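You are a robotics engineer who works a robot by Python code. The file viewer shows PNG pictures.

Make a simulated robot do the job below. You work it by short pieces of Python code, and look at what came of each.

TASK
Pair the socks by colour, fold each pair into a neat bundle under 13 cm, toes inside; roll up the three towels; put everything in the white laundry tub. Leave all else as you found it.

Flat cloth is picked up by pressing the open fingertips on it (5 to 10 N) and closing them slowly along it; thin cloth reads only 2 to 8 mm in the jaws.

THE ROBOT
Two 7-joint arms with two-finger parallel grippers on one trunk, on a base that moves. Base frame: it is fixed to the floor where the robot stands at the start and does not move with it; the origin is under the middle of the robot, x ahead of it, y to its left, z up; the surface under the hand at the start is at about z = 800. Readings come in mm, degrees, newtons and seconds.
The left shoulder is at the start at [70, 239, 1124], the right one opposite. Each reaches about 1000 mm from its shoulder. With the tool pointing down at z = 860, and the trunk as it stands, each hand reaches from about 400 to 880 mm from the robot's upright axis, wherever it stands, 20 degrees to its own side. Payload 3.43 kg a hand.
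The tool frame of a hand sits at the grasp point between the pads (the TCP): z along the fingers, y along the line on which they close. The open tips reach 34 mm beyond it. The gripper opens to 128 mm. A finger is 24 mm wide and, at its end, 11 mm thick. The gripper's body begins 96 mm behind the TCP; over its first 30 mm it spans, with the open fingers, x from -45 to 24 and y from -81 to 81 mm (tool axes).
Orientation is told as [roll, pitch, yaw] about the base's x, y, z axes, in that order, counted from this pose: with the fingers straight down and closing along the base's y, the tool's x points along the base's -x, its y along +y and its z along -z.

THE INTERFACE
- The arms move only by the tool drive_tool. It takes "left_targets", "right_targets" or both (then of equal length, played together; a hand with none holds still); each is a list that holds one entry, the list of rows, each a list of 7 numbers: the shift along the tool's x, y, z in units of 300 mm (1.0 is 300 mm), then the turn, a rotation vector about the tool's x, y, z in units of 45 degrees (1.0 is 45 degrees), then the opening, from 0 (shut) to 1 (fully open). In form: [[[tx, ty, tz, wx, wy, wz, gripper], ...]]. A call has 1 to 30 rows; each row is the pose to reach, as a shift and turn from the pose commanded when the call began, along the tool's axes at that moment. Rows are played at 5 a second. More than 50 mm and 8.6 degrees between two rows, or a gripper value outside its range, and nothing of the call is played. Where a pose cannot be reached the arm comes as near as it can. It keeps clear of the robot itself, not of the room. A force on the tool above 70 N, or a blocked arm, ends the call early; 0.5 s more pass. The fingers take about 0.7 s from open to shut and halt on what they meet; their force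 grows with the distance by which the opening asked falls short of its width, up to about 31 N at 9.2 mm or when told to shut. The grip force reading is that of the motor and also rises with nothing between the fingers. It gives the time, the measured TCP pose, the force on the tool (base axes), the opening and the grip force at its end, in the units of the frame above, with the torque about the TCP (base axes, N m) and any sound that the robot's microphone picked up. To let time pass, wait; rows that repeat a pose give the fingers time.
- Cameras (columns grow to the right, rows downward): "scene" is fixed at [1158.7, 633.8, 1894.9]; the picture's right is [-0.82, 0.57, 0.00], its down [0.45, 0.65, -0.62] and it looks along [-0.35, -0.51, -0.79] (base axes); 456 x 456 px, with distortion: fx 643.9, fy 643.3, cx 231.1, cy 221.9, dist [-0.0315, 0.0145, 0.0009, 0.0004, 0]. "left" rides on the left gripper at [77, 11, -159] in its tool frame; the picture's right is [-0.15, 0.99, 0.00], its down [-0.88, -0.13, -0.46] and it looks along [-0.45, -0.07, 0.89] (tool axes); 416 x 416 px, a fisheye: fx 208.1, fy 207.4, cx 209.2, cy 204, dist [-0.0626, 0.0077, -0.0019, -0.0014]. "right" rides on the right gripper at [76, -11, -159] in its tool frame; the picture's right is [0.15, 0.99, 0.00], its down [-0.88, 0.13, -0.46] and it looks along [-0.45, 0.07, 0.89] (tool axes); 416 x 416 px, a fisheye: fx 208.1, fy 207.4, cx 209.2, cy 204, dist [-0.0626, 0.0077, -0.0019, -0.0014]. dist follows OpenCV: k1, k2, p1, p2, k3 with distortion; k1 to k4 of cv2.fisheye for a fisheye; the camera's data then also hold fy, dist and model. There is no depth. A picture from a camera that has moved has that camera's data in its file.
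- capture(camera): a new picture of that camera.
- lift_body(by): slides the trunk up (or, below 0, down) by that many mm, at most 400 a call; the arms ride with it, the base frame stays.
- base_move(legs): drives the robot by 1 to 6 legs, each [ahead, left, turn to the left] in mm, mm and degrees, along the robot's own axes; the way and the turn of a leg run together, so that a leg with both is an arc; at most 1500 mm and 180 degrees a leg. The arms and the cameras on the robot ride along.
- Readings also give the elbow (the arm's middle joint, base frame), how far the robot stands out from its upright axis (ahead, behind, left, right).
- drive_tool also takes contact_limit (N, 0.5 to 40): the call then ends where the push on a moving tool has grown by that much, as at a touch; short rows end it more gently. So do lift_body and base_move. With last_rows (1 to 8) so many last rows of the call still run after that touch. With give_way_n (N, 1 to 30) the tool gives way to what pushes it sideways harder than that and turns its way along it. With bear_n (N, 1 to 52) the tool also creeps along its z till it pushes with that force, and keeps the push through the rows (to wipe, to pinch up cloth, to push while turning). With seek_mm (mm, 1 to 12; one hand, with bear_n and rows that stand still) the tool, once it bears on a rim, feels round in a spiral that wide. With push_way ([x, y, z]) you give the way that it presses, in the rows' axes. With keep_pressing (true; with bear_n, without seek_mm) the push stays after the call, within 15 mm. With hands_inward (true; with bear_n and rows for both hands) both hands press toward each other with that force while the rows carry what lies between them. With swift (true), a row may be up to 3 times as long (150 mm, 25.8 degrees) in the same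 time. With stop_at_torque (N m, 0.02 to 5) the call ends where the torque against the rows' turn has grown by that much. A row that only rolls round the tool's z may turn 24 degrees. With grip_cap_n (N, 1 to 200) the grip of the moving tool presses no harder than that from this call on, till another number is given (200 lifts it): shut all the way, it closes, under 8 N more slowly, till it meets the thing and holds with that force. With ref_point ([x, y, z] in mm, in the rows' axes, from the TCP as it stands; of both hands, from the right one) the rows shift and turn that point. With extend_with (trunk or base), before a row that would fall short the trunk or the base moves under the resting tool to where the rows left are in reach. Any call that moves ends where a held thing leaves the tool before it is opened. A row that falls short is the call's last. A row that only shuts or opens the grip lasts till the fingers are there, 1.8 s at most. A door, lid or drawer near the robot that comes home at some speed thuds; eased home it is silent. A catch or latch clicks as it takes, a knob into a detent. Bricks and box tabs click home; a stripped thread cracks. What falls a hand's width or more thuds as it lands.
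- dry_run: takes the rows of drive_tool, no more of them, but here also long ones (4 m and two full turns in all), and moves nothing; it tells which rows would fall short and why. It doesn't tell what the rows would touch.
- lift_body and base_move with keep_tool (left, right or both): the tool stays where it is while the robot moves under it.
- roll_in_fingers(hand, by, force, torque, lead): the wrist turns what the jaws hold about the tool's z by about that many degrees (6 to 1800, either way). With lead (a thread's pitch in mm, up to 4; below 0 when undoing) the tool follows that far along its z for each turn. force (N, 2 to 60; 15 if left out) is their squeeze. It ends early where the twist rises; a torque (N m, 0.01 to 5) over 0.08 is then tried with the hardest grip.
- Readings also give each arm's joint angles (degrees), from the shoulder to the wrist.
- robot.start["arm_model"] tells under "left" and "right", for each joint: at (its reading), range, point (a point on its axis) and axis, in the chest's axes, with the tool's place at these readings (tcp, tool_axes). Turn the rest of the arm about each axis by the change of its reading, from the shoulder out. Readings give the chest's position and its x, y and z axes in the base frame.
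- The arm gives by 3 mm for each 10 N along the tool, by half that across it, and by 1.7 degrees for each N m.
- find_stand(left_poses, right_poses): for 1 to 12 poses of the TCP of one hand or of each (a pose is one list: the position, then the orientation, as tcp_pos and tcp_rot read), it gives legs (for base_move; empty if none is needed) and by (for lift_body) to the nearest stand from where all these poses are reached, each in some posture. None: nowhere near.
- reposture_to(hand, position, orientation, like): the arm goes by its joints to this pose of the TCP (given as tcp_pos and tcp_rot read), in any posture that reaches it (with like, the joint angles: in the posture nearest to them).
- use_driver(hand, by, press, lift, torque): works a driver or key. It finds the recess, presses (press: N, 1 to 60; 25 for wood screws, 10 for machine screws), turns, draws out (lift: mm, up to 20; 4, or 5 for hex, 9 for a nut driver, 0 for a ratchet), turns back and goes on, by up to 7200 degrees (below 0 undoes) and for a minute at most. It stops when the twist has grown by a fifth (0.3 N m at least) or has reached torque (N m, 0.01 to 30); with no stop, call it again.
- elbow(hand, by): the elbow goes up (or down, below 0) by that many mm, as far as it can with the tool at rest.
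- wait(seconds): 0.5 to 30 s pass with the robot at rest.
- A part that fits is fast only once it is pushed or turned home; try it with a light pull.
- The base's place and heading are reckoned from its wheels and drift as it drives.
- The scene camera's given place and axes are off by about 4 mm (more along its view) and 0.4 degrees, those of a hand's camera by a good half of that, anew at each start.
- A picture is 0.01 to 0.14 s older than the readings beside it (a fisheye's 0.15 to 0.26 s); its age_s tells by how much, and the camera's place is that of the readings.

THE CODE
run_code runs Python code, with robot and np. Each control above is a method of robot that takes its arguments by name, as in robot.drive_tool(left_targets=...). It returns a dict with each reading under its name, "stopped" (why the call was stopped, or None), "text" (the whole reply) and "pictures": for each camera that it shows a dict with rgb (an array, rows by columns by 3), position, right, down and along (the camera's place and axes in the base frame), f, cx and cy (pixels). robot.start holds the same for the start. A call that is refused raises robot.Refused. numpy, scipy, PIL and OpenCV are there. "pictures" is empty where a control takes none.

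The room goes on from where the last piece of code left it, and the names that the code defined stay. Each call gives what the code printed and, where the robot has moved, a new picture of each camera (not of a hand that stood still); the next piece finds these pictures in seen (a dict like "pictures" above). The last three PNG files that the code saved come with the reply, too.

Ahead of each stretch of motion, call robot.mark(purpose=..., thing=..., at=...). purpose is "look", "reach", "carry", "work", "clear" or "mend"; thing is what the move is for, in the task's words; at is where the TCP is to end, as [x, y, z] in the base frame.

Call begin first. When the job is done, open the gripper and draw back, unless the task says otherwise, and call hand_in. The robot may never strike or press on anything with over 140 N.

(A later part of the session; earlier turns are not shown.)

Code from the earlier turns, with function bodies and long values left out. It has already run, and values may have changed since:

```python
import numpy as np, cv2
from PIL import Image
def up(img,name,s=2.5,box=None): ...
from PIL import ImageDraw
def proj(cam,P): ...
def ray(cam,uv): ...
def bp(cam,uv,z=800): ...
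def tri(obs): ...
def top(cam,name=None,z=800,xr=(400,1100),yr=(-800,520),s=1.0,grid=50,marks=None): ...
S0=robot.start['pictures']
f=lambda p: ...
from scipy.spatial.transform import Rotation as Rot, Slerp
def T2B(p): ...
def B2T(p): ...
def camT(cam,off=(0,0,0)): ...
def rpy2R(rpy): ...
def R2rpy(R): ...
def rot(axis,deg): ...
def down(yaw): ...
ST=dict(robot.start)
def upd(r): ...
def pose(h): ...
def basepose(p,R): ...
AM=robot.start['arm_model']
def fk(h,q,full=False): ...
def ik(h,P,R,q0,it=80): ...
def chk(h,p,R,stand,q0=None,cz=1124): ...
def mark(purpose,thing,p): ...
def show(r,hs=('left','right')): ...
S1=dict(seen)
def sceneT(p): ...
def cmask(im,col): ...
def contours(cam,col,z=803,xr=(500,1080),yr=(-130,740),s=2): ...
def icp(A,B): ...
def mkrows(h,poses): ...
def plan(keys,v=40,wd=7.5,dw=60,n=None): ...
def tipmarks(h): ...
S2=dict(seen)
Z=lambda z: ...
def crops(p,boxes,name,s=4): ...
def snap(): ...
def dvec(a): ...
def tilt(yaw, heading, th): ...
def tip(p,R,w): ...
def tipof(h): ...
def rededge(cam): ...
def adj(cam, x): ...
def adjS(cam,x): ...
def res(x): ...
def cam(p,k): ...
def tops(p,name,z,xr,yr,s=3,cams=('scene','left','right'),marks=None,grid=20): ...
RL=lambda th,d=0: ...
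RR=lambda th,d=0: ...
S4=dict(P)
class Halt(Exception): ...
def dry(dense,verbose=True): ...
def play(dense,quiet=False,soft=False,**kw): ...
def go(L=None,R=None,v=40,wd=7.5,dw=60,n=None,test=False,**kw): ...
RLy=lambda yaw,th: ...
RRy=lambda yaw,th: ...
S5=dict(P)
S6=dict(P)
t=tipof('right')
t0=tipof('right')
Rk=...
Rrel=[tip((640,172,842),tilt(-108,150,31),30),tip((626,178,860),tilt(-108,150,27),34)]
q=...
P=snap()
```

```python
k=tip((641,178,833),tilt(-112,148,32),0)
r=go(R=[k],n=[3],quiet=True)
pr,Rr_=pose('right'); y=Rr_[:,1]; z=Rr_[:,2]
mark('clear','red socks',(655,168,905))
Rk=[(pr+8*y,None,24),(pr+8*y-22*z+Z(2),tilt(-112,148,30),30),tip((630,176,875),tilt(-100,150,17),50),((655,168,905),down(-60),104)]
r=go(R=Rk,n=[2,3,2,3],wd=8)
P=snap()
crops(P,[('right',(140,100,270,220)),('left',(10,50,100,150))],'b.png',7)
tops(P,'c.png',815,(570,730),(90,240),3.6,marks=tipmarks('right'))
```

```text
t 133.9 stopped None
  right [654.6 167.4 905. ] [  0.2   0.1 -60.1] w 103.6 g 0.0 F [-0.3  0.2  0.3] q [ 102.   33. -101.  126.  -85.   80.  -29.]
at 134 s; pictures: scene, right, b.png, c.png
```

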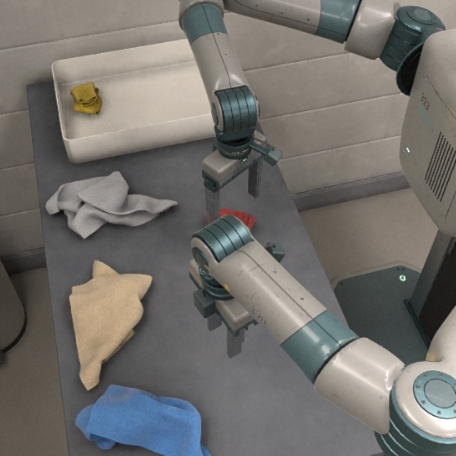

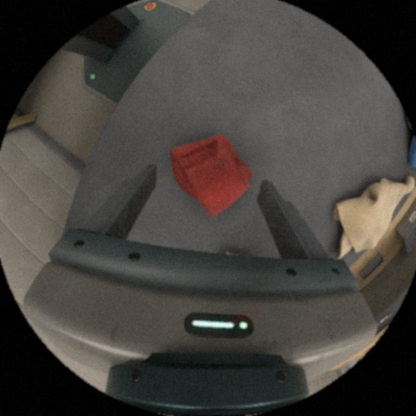

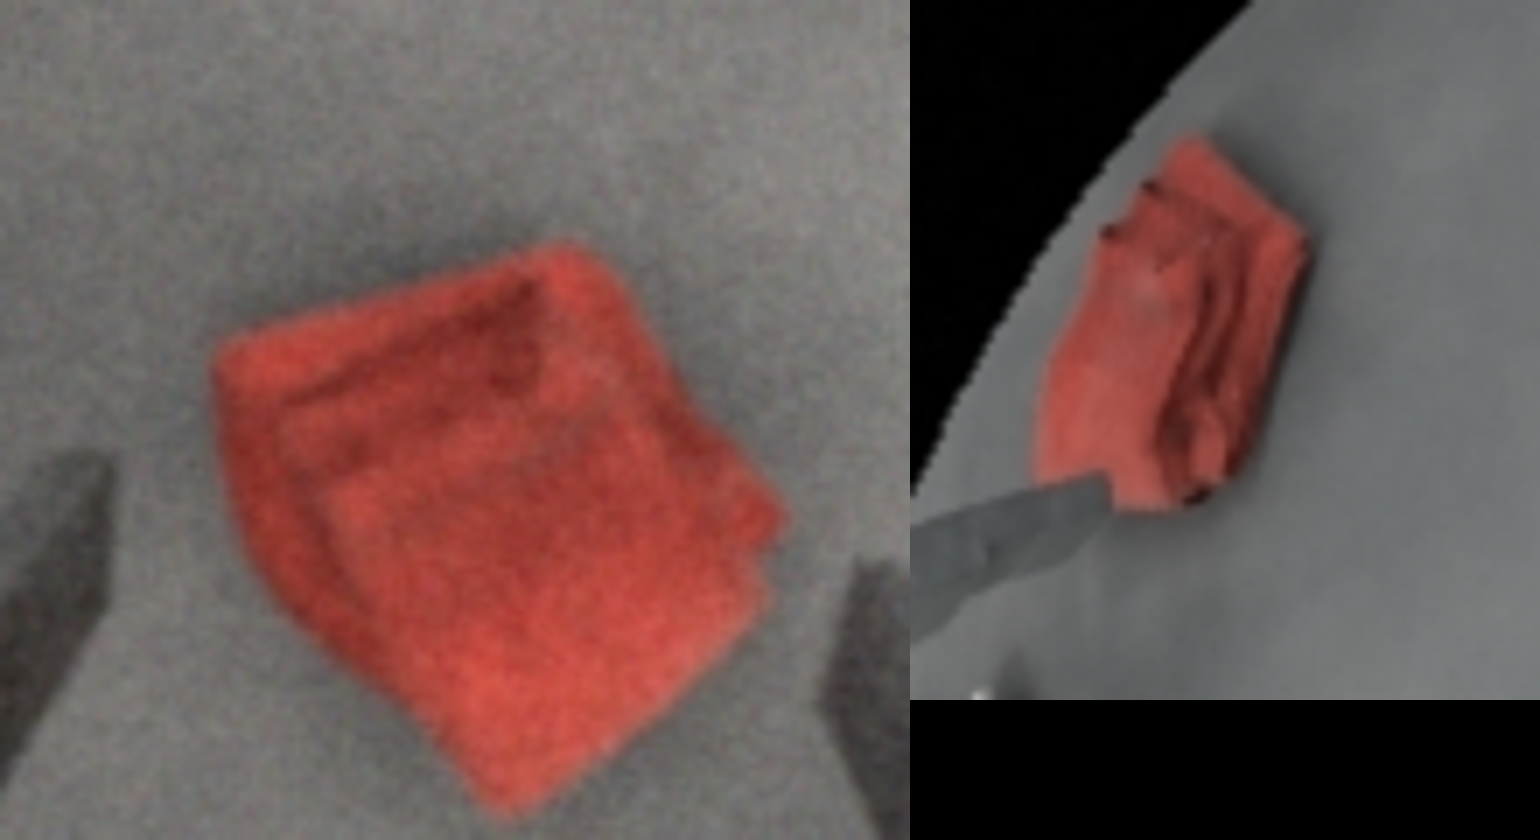

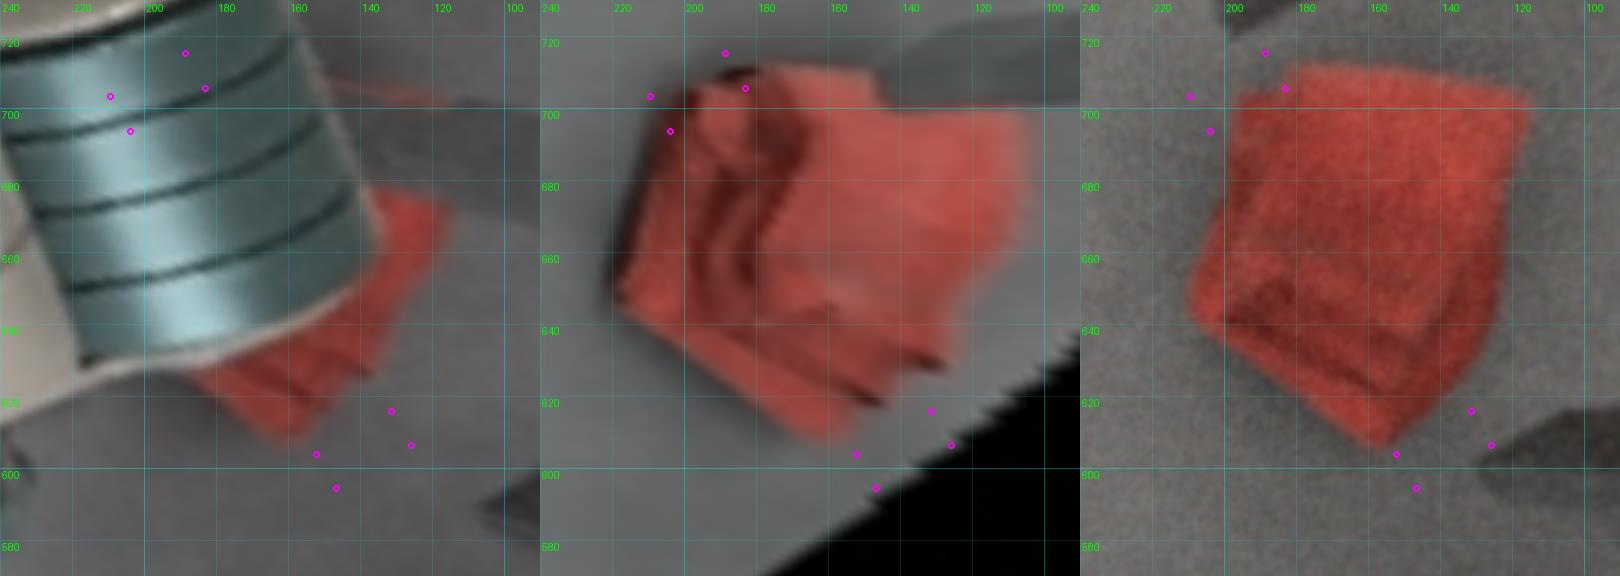

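```python
mark('reach','red sock bundle',(660,165,836))
r=go(R=[((660,165,885),down(-15),106),((660,165,836),down(-15),104)],wd=8.3,v=25,quiet=True)
r=go(R=[(None,None,35),(None,None,35)],n=[7,1])
mark('carry','red sock bundle',(904,-200,846))
pr,_=pose('right')
r=go(R=[(pr+[8,-6,45],down(-18),35)],n=[4])
P=snap()
crops(P,[('right',(140,110,270,240)),('left',(0,50,100,150))],'b.png',7)
```

```text
t 148.1 stopped None
  right [660.  165.3 836.1] [ -0.1  -0.3 -14.9] w 35.4 g 0.5 F [-0.5  0.3  0.5] q [  95.   33. -104.  124.  -94.   78.  -74.]
t 149.3 stopped None
  right [668.3 159.2 880.3] [ -0.1   0.2 -18.1] w 35.2 g 1.0 F [ 0.4  0.4 -0.3] q [  98.   34. -101.  123.  -88.   81.  -74.]
at 149 s; pictures: scene, right, b.png
```

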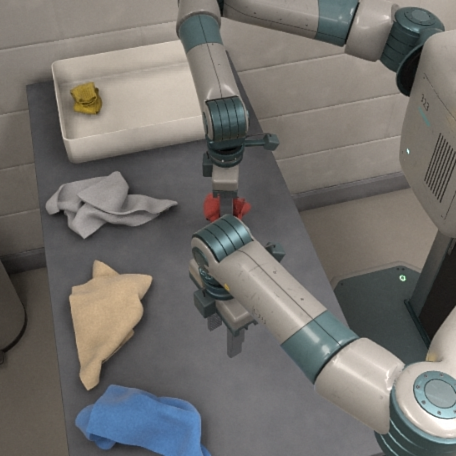

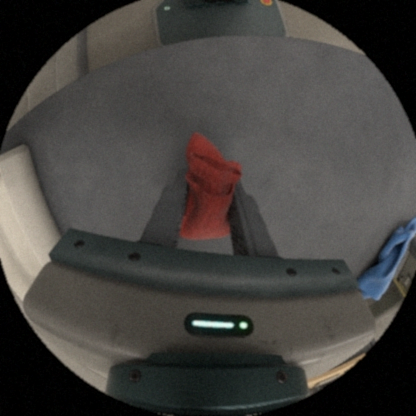

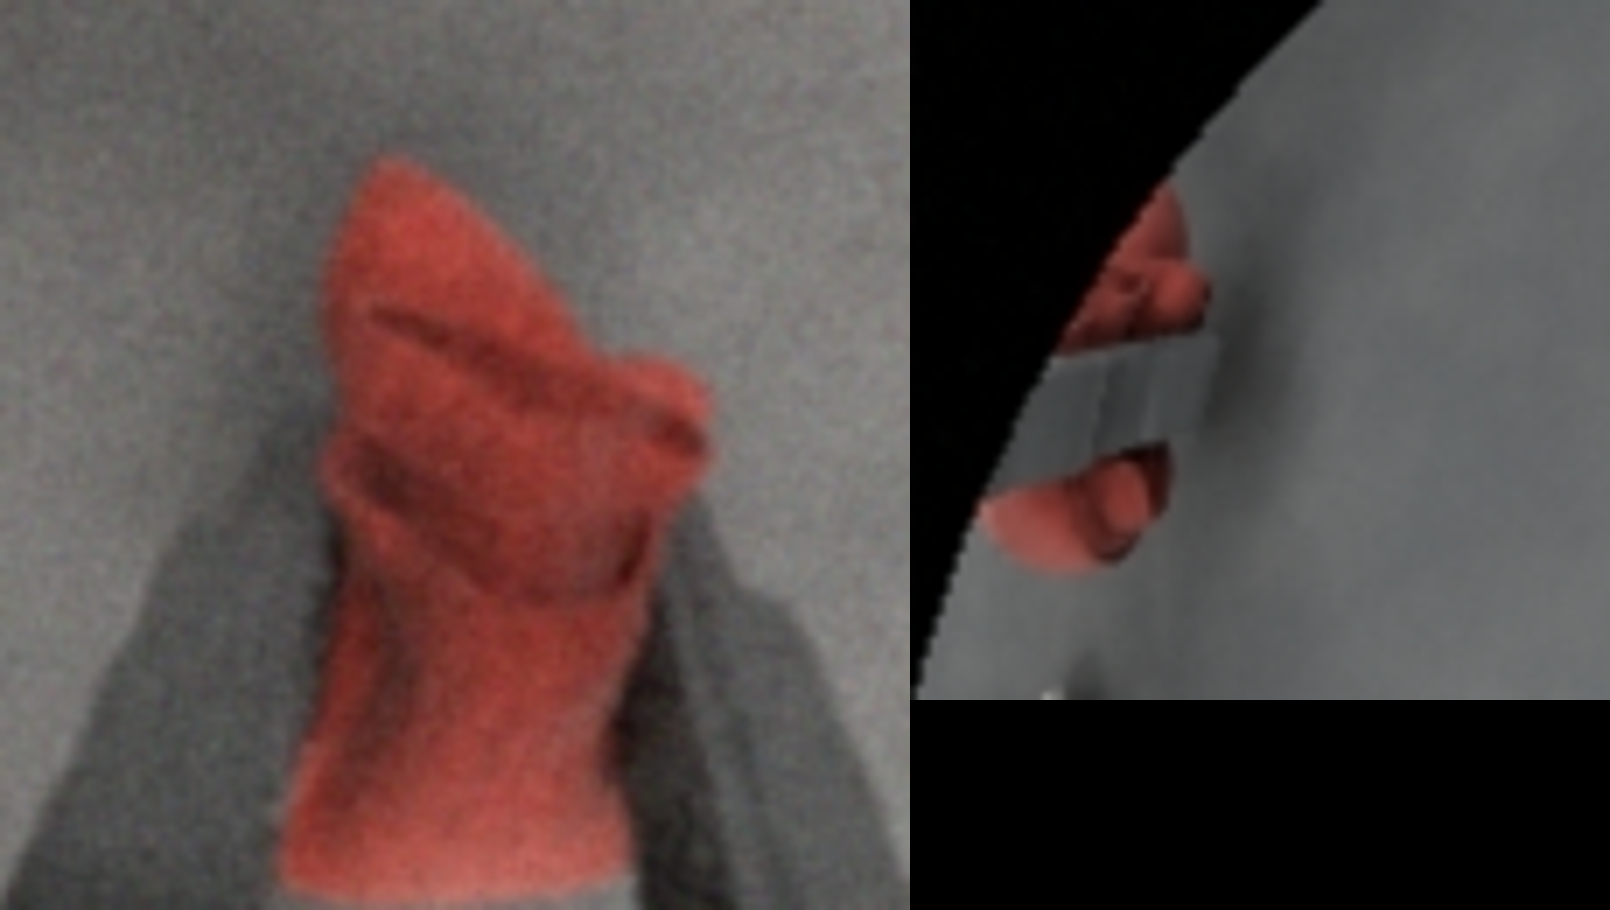

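```python
Rk=[((695,120,930),down(-28),33),((800,-40,972),down(-62),33),((895,-180,955),down(-87),33),((906,-200,900),down(-90),33),((906,-200,844),down(-90),33)]
r=go(R=Rk,v=[25,35,32,25,18])
mark('clear','red sock bundle',(900,-170,955))
r=go(R=[((906,-200,844),None,68),((905,-199,900),None,68),((900,-170,955),None,60)],n=[4,3,2])
P=snap()
crops(P,[('scene',(55,65,155,165))],'a.png',8)
crops(P,[('right',(150,120,290,260))],'b.png',6)
```

```text
t 154.6 stopped None
  right [ 906.1 -200.   844.4] [  0.    0.3 -90.1] w 31.4 g 0.5 F [0.6 0.2 0.5] q [  93.   46. -104.   61.  -82.   81.  -77.]
t 157.3 stopped None
  right [ 899.4 -169.5  954.6] [  0.1  -0.2 -90.1] w 60.2 g 0.1 F [-0.2 -0.1  0.3] q [ 102.   46. -102.   66.  -82.   90.  -71.]
at 157 s; pictures: scene, right, a.png, b.png
```

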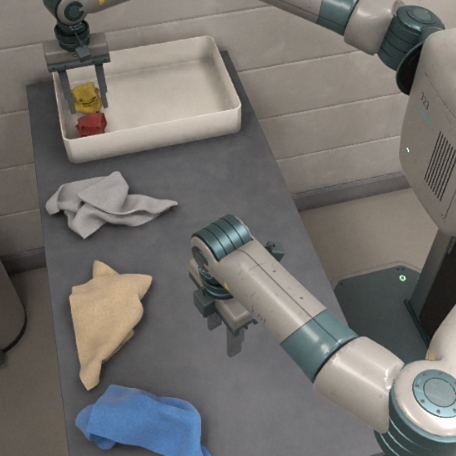

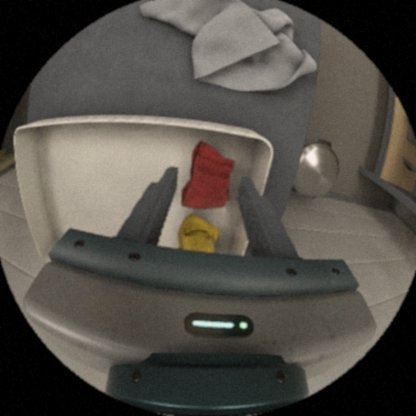

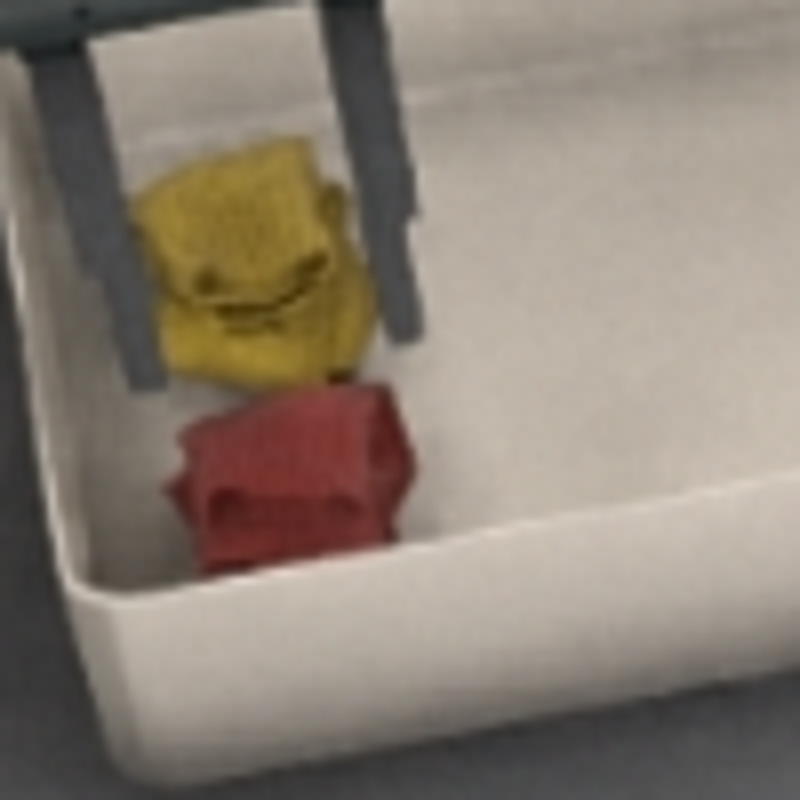

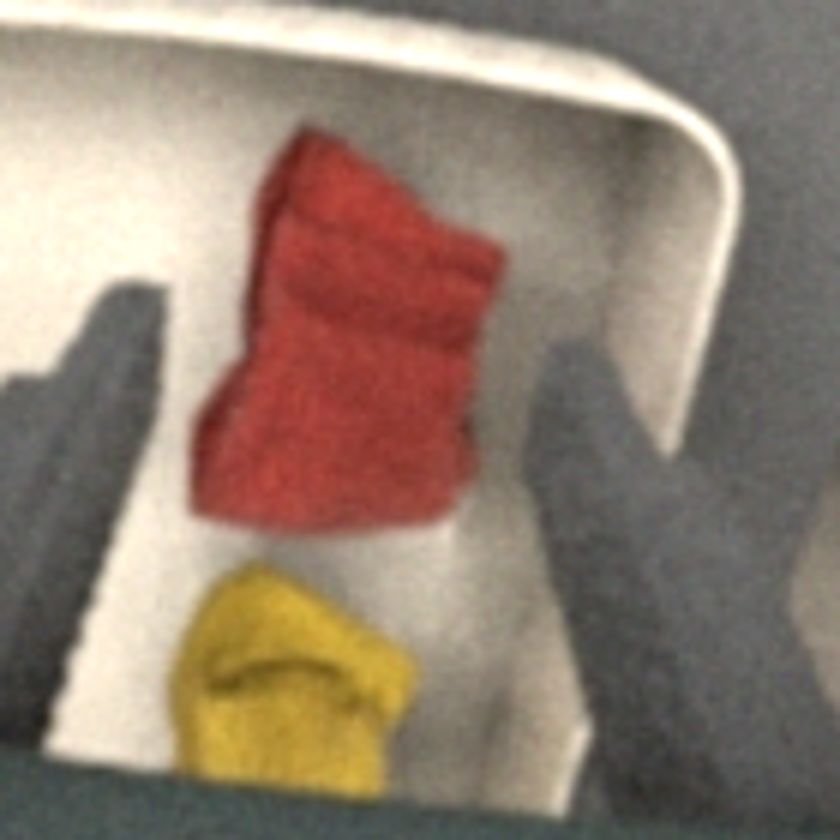

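```python
S7=dict(P)
def sheet(items,name,H=560,cols=3):
    ims=[]
    for p,k,b in items:
        a=p[k]['rgb']
        if k=='right': a=np.clip(a*1.3,0,255).astype(np.uint8)
        im=Image.fromarray(a).crop(b); s=H/max(im.size)
        im=im.resize((int(im.width*s),int(im.height*s)),Image.BICUBIC)
        D=ImageDraw.Draw(im)
        for u in range((b[0]//20+1)*20,b[2],20): D.line([((u+.5-b[0])*s,0),((u+.5-b[0])*s,6)],fill='lime'); D.text(((u+.5-b[0])*s+2,6),str(u),fill='lime')
        for v in range((b[1]//20+1)*20,b[3],20): D.line([(0,(v+.5-b[1])*s),(6,(v+.5-b[1])*s)],fill='lime'); D.text((8,(v+.5-b[1])*s-5),str(v),fill='lime')
        ims.append(im)
    rows=int(np.ceil(len(ims)/cols)); I=Image.new('RGB',(H*min(cols,len(ims)),H*rows))
    for i,im in enumerate(ims): I.paste(im,((i%cols)*H,(i//cols)*H))
    I.save(name)
sheet([(S7,'scene',(35,140,185,270)),(S1,'right',(110,65,300,255))],'a.png',H=800)
sheet([(S2,'right',(210,40,416,230)),(S7,'right',(130,0,330,110))],'b.png',H=800)
sheet([(S1,'left',(0,150,100,255)),(S0,'left',(10,200,100,290))],'c.png',H=700)
```

```text
at 157 s; pictures: a.png, b.png, c.png
```

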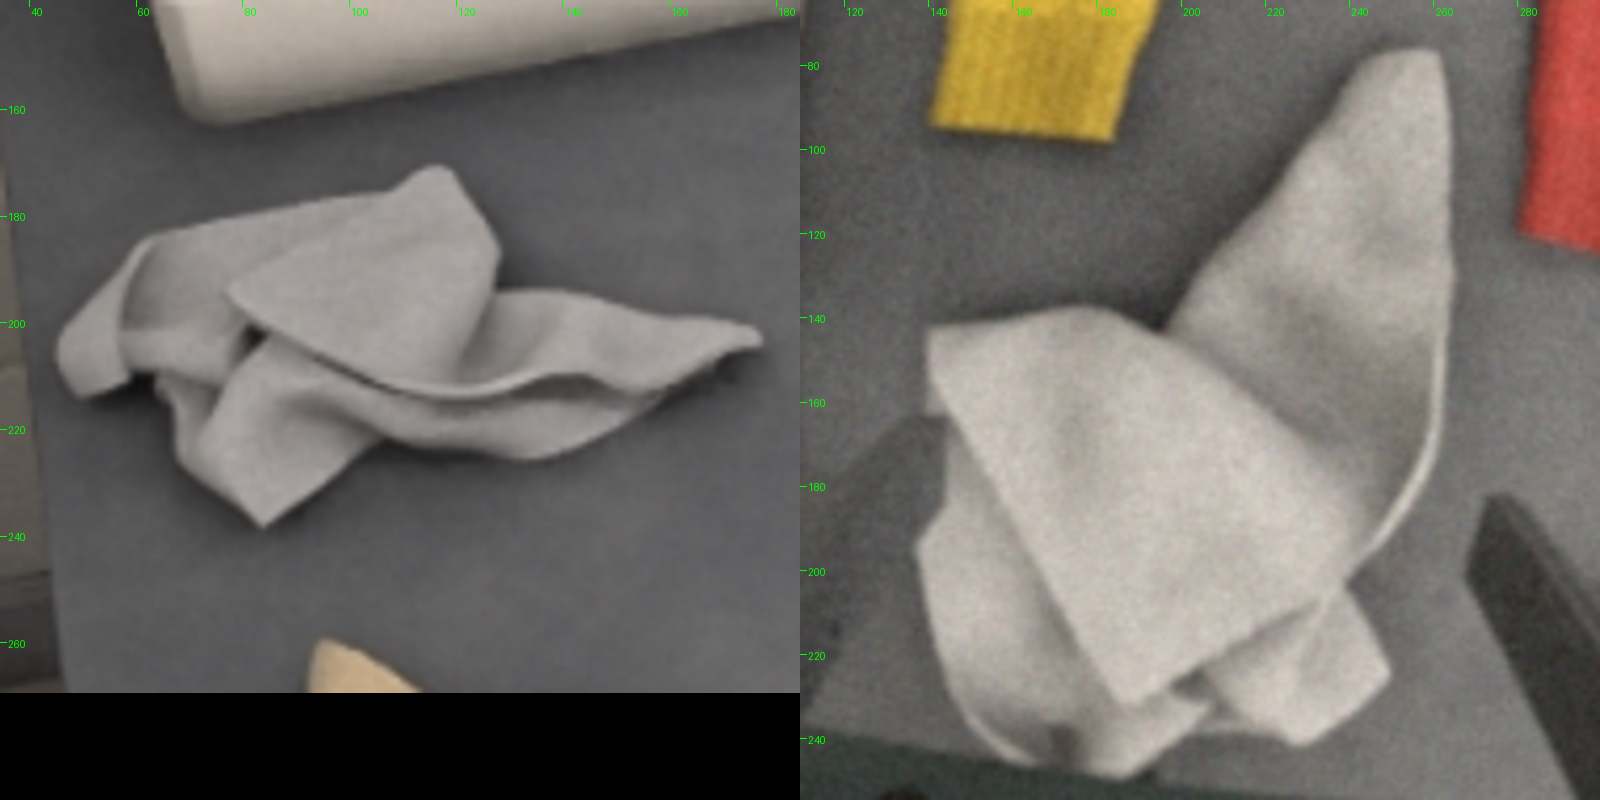

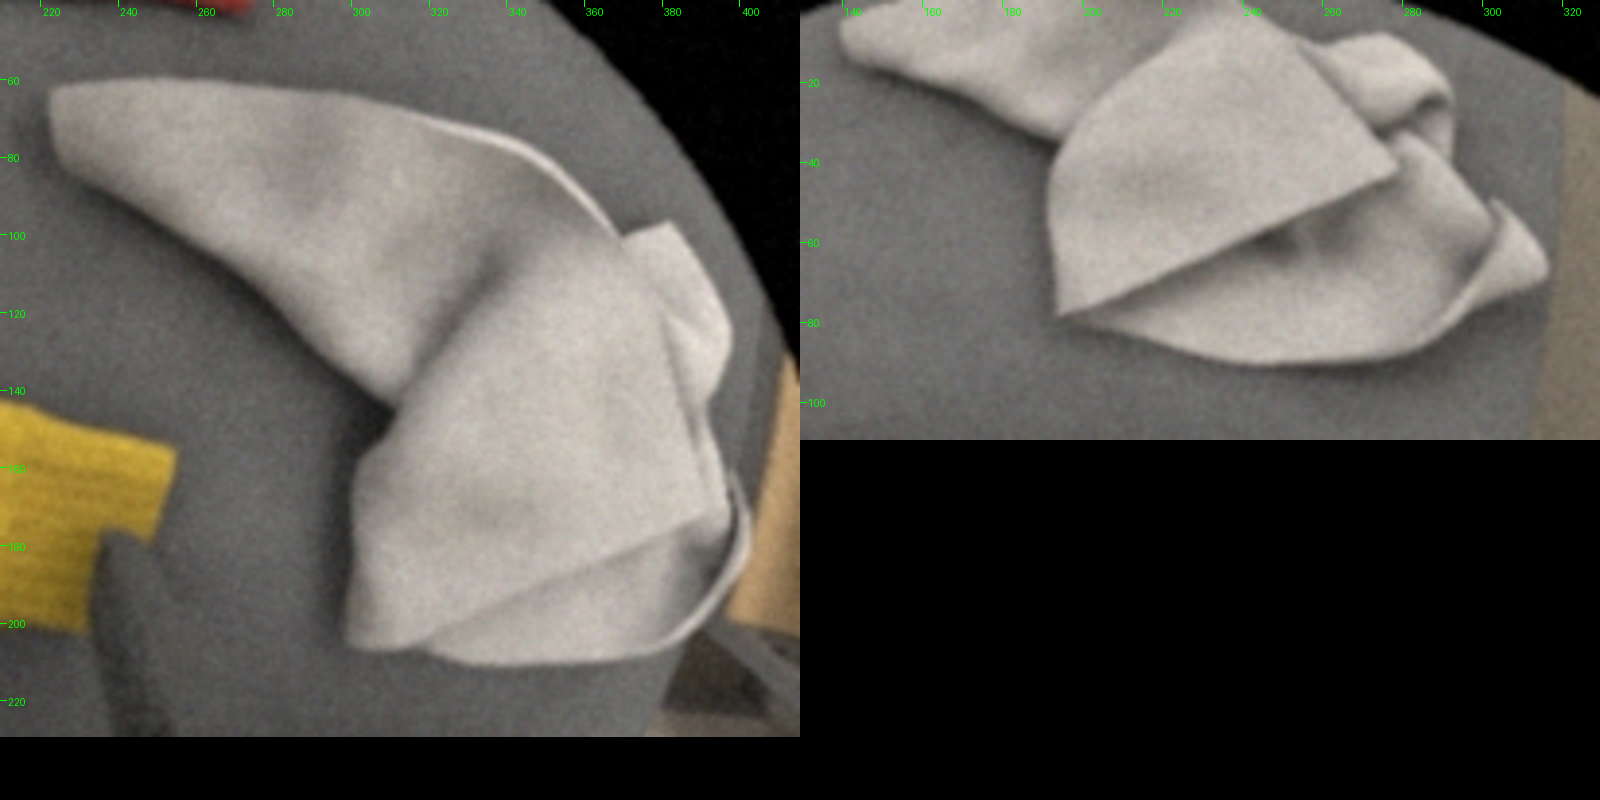

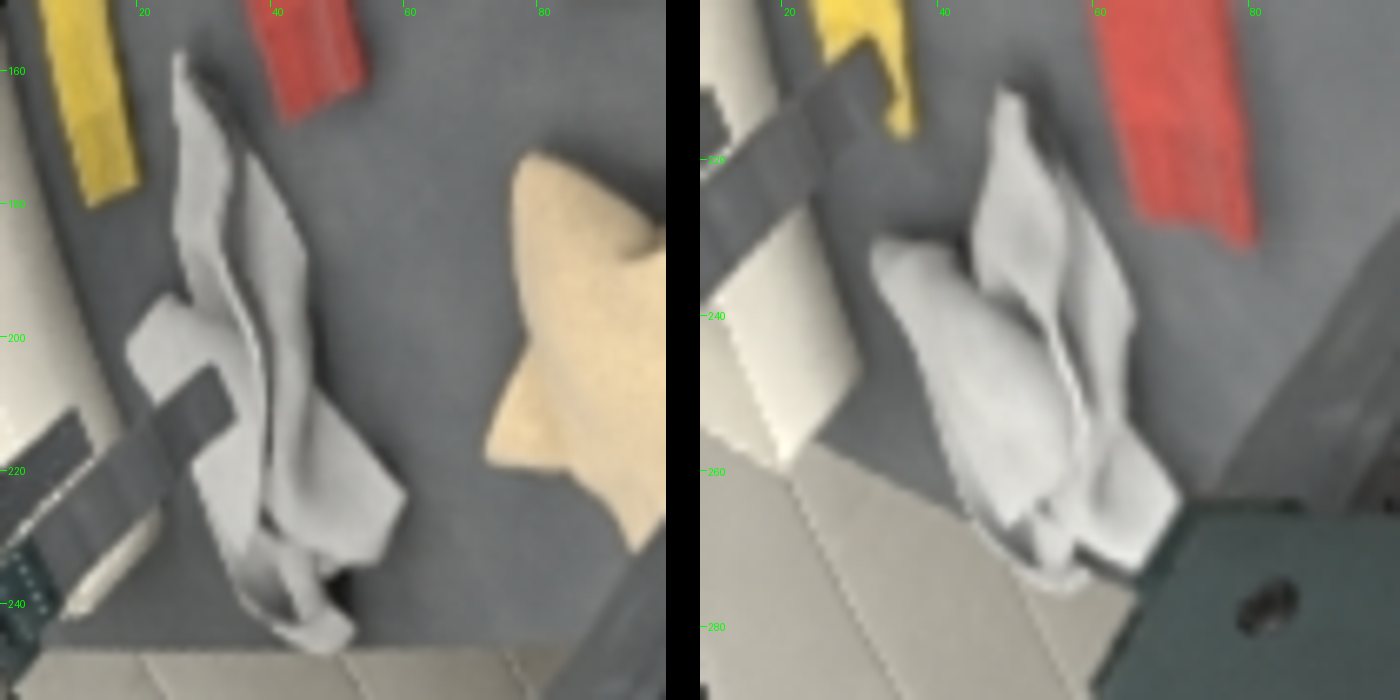

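```python
def T(*obs):
    p,e=tri([(cam(S,k),uv) for S,k,uv in obs]); return np.round(p),e
A=T((S7,'scene',(76.5,194)),(S1,'right',(186,232)),(S7,'right',(279,42.5)),(S2,'right',(391,171)));print('A',A)
F1=T((S7,'scene',(117,170.5)),(S1,'right',(139.5,142)),(S7,'right',(194,79)),(S2,'right',(299,205)));print('fold1',F1)
Tp=T((S7,'scene',(177,203)),(S1,'right',(261,76)),(S2,'right',(222,63)));print('tip',Tp)
C=T((S7,'scene',(84,238.5)),(S1,'right',(250,225)),(S2,'right',(382,96)),(S1,'left',(60.5,224)));print('C',C)
B=T((S7,'scene',(50,214)),(S7,'right',(303,49)),(S1,'left',(53,244)));print('B',B)
E=T((S7,'scene',(62,184)),(S7,'right',(283,87)));print('E',E)
M=T((S7,'scene',(118,213)),(S1,'right',(252,182)));print('M',M)
sheet([(S7,'scene',(50,250,170,400)),(S1,'left',(65,160,190,250)),(S1,'right',(305,160,395,270)),(S6,'right',(265,25,400,185)),(S4,'left',(0,210,70,300)),(S5,'right',(295,175,400,300))],'a.png',H=540)
sheet([(S7,'scene',(65,375,220,456)),(S1,'left',(165,110,280,245)),(S4,'right',(265,35,416,260)),(S5,'right',(230,0,416,195))],'b.png',H=700,cols=2)
```

```text
A (array([965.,  17., 847.]), array([0.6, 1.3, 1.2, 0.4]))
fold1 (array([864., -58., 811.]), array([5.9, 3.2, 1.6, 2.4]))
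tip (array([758.,  79., 820.]), array([1.5, 1.2, 0.3]))
C (array([969., 110., 807.]), array([0.3, 1.5, 1. , 1.8]))
B (array([1024.,   36.,  817.]), array([ 6.7, 10.1,  3.8]))
E (array([992., -44., 821.]), array([3.6, 3.6]))
M (array([888.,  87., 839.]), array([0.1, 0.1]))
at 157 s; pictures: a.png, b.png
```

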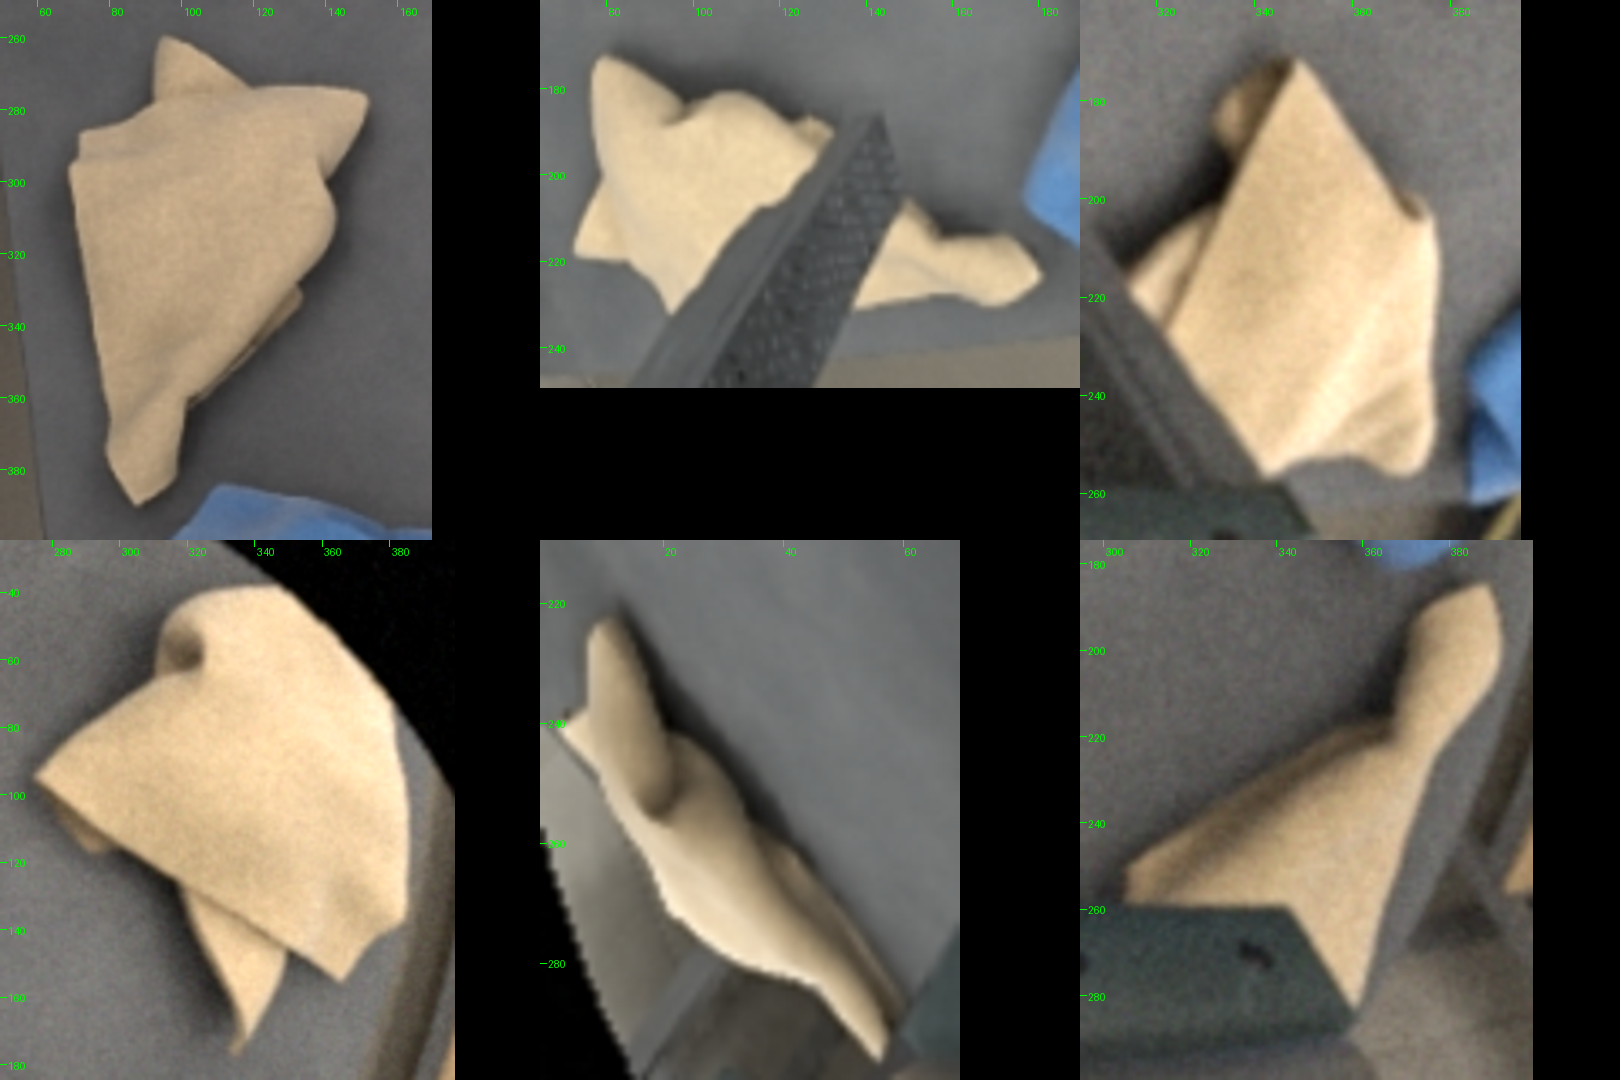

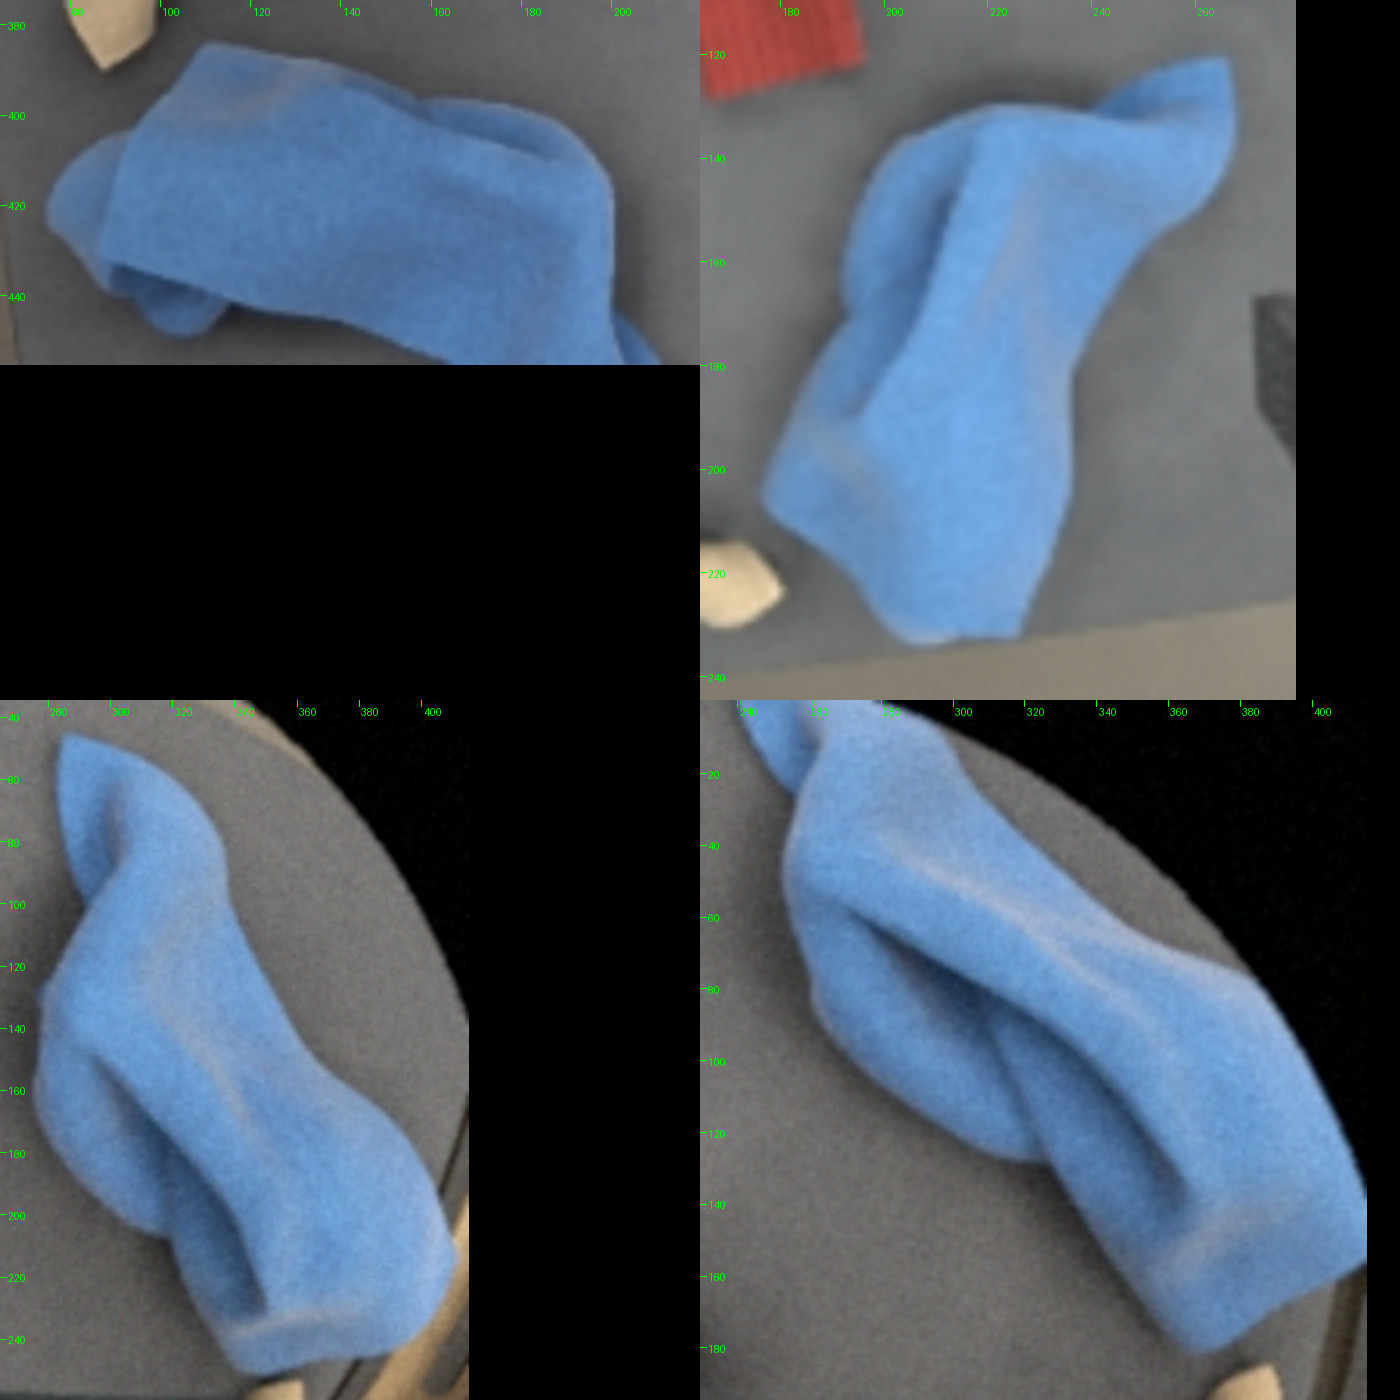

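```python
def side(h,tiltdeg,psi):
    """hand points inward along V, nose down by tiltdeg; psi=0: camera up; +psi: top turns toward +U"""
    s=1 if h=='left' else -1
    z=np.array([0,-s,0.]); x=np.array([0,0,1.]); R=np.c_[x,np.cross(z,x),z]
    R=rot('y',psi)@R
    return rot('x',s*tiltdeg)@R
print(side('left',18,0),side('right',18,0))
for h in('left','right'):
    p,Rt,pts,axs=fk(h,AM[h]['at'],True); print(h,np.linalg.norm(pts[3]-pts[1]),np.linalg.norm(pts[5]-pts[3]),np.linalg.norm(p-pts[5]))
rng=np.random.default_rng(0)
def sols(h,p,R,chest,N=60):
    rg=np.array(AM[h]['range']); out=[]
    P_=np.array(p,float)-np.array(chest)
    for _ in range(N):
        q=rng.uniform(rg[:,0],rg[:,1])
        for it in range(60):
            pp,Rt,pts,axs=fk(h,q,True)
            e=np.r_[(P_-pp)/300,Rot.from_matrix(R@Rt.T).as_rotvec()]
            if np.linalg.norm(e)<2e-3: break
            J=np.vstack([np.cross(axs,pp-pts).T/300,axs.T]); dq=J.T@np.linalg.solve(J@J.T+1e-3*np.eye(6),e)
            q=q+np.degrees(dq*min(1,0.5/np.abs(dq).max()))
            q[:4]=np.clip(q[:4],rg[:4,0],rg[:4,1]); q[5]=np.clip(q[5],-115,115); q[[4,6]]=(q[[4,6]]+180)%360-180
        else: continue
        out.append((q,pts[3]+chest))
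    return out
for h,s in(('left',1),('right',-1)):
    o=sols(h,(600,s*150,825),side(h,18,0),(187,0,1124),50)
    o.sort(key=lambda a:(np.sign(a[0][5]),a[1][2]))
    print(h)
    for q,e in o[::2]: print(np.round(q),np.round(e))
print('cart',bp(cam(S1,'left'),(387,147),0),bp(cam(S1,'left'),(403,215),0))
```

```text
[[ 0.         -1.          0.        ]
 [-0.30901699  0.         -0.95105652]
 [ 0.95105652  0.         -0.30901699]] [[ 0.          1.          0.        ]
 [ 0.30901699  0.          0.95105652]
 [ 0.95105652  0.         -0.30901699]]
left 429.614024445199 338.1409321569928 236.01326233921688
right 429.70606232633025 338.11977167861687 236.0084956097979
left
[   7.    5.   19.  122.   90. -115.  127.] [336. 287. 706.]
[   7.    5.   19.  122.   90. -115.  127.] [336. 287. 706.]
[  3.  20.   7. 122.  96. -96. 126.] [309. 389. 726.]
[ 49.  68. -81. 122. 143. -32.  89.] [ 400.  625. 1005.]
[ 59.  68. -93. 122. 151. -30.  81.] [ 414.  625. 1028.]
[  88.   63. -130.  122. -174.  -26.   48.] [ 465.  611. 1098.]
[  93.   62. -137.  122. -166.  -27.   41.] [ 476.  605. 1112.]
[  95.  -15.  140.  122.  -90. -115.  -19.] [ 671.  147. 1138.]
[  95.  -15.  140.  122.  -90. -115.  -19.] [ 671.  147. 1138.]
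[  99.   57. -147.  122. -152.  -29.   27.] [ 500.  589. 1139.]
[  7.   5.  19. 122. -90. 115. -53.] [336. 287. 706.]
[  7.   5.  19. 122. -90. 115. -53.] [336. 287. 706.]
[  4.  16.  10. 122. -86. 101. -54.] [314. 363. 718.]
[  4.  40. -10. 122. -75.  72. -59.] [308. 510. 796.]
[  87.   64. -128.  122.    3.   26. -129.] [ 461.  613. 1093.]
[  99.   57. -147.  122.   28.   29. -153.] [ 500.  589. 1139.]
[ 99.  -9. 147. 122.  87. 106. 161.] [ 676.  187. 1169.]
right
[   7.    5.   19.  122.   90. -115.  127.] [ 336. -287.  706.]
[   7.    5.   19.  122.   90. -115.  127.] [ 336. -287.  706.]
[ 21.  61. -43. 122. 123. -45. 107.] [ 354. -605.  923.]
[ 52.  68. -84. 122. 145. -31.  87.] [ 403. -625. 1011.]
[  74.   67. -111.  122.  165.  -27.   67.] [ 436. -622. 1059.]
[  97.   59. -143.  122. -157.  -28.   32.] [ 491. -596. 1129.]
[  99.   57. -147.  122. -152.  -29.   27.] [ 501. -589. 1139.]
[  99.   -9.  147.  122.  -93. -106.  -19.] [ 676. -188. 1169.]
[  99.   -9.  147.  122.  -93. -106.  -19.] [ 676. -188. 1169.]
[  7.   5.  19. 122. -90. 115. -53.] [ 336. -287.  706.]
[  7.   5.  19. 122. -90. 115. -53.] [ 336. -287.  706.]
[  7.   5.  19. 122. -90. 115. -53.] [ 336. -287.  706.]
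[ 10.  53. -26. 122. -66.  56. -65.] [ 328. -573.  865.]
[ 18.  60. -40. 122. -59.  47. -71.] [ 349. -601.  913.]
[ 24.  63. -48. 122. -55.  42. -75.] [ 361. -610.  937.]
[  63.   68.  -98.  122.  -25.   29. -102.] [ 420. -625. 1036.]
[  73.   67. -110.  122.  -16.   27. -112.] [ 434. -623. 1057.]
[  75.   67. -113.  122.  -13.   27. -114.] [ 438. -622. 1063.]
[  88.   64. -129.  122.    5.   26. -131.] [ 463. -612. 1096.]
[ 95. -15. 140. 122.  90. 115. 161.] [ 671. -147. 1137.]
[ 99.  -9. 147. 122.  87. 106. 161.] [ 676. -187. 1169.]
cart [1095.56142675 1982.23259585    0.        ] [1860.44402371 2557.16929588    0.        ]
at 157 s; pictures: none, as the robot has not moved
```

```python
mark('reach','grey towel',(899,-80,955))
r=upd(robot.base_move(legs=[[3,90,0.4]])); show(r)
STAND=B2T(list(ST['robot x, y, heading'][:2])+[0])[:2]; print(STAND,ST['robot x, y, heading'])
P=snap(); S8=dict(P)
tops(P,'c.png',810,(730,1070),(-130,160),2.4,cams=('scene','right'))
tops(P,'a.png',803,(490,1070),(150,730),1.3,cams=('scene','left'),grid=50)
```

```text
t 159.1 stopped None
  left [761.9 560.8 944.3] [-0.1 -0.1 18.3] w 49.6 g 0.0 F [-0.1 -0.3  0. ] q [102.  40. -97. 109.  98. -87.  86.]
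  right [906.8 -77.  954.5] [  0.1   0.1 -89.6] w 60.2 g 0.0 F [-0.9  0.6 -0.1] q [ 102.   46. -102.   66.  -81.   91.  -72.]
[184.26603427 373.30105627] [297.8, 290.9, -19.2]
at 159 s; pictures: scene, right, left, c.png, a.png
```

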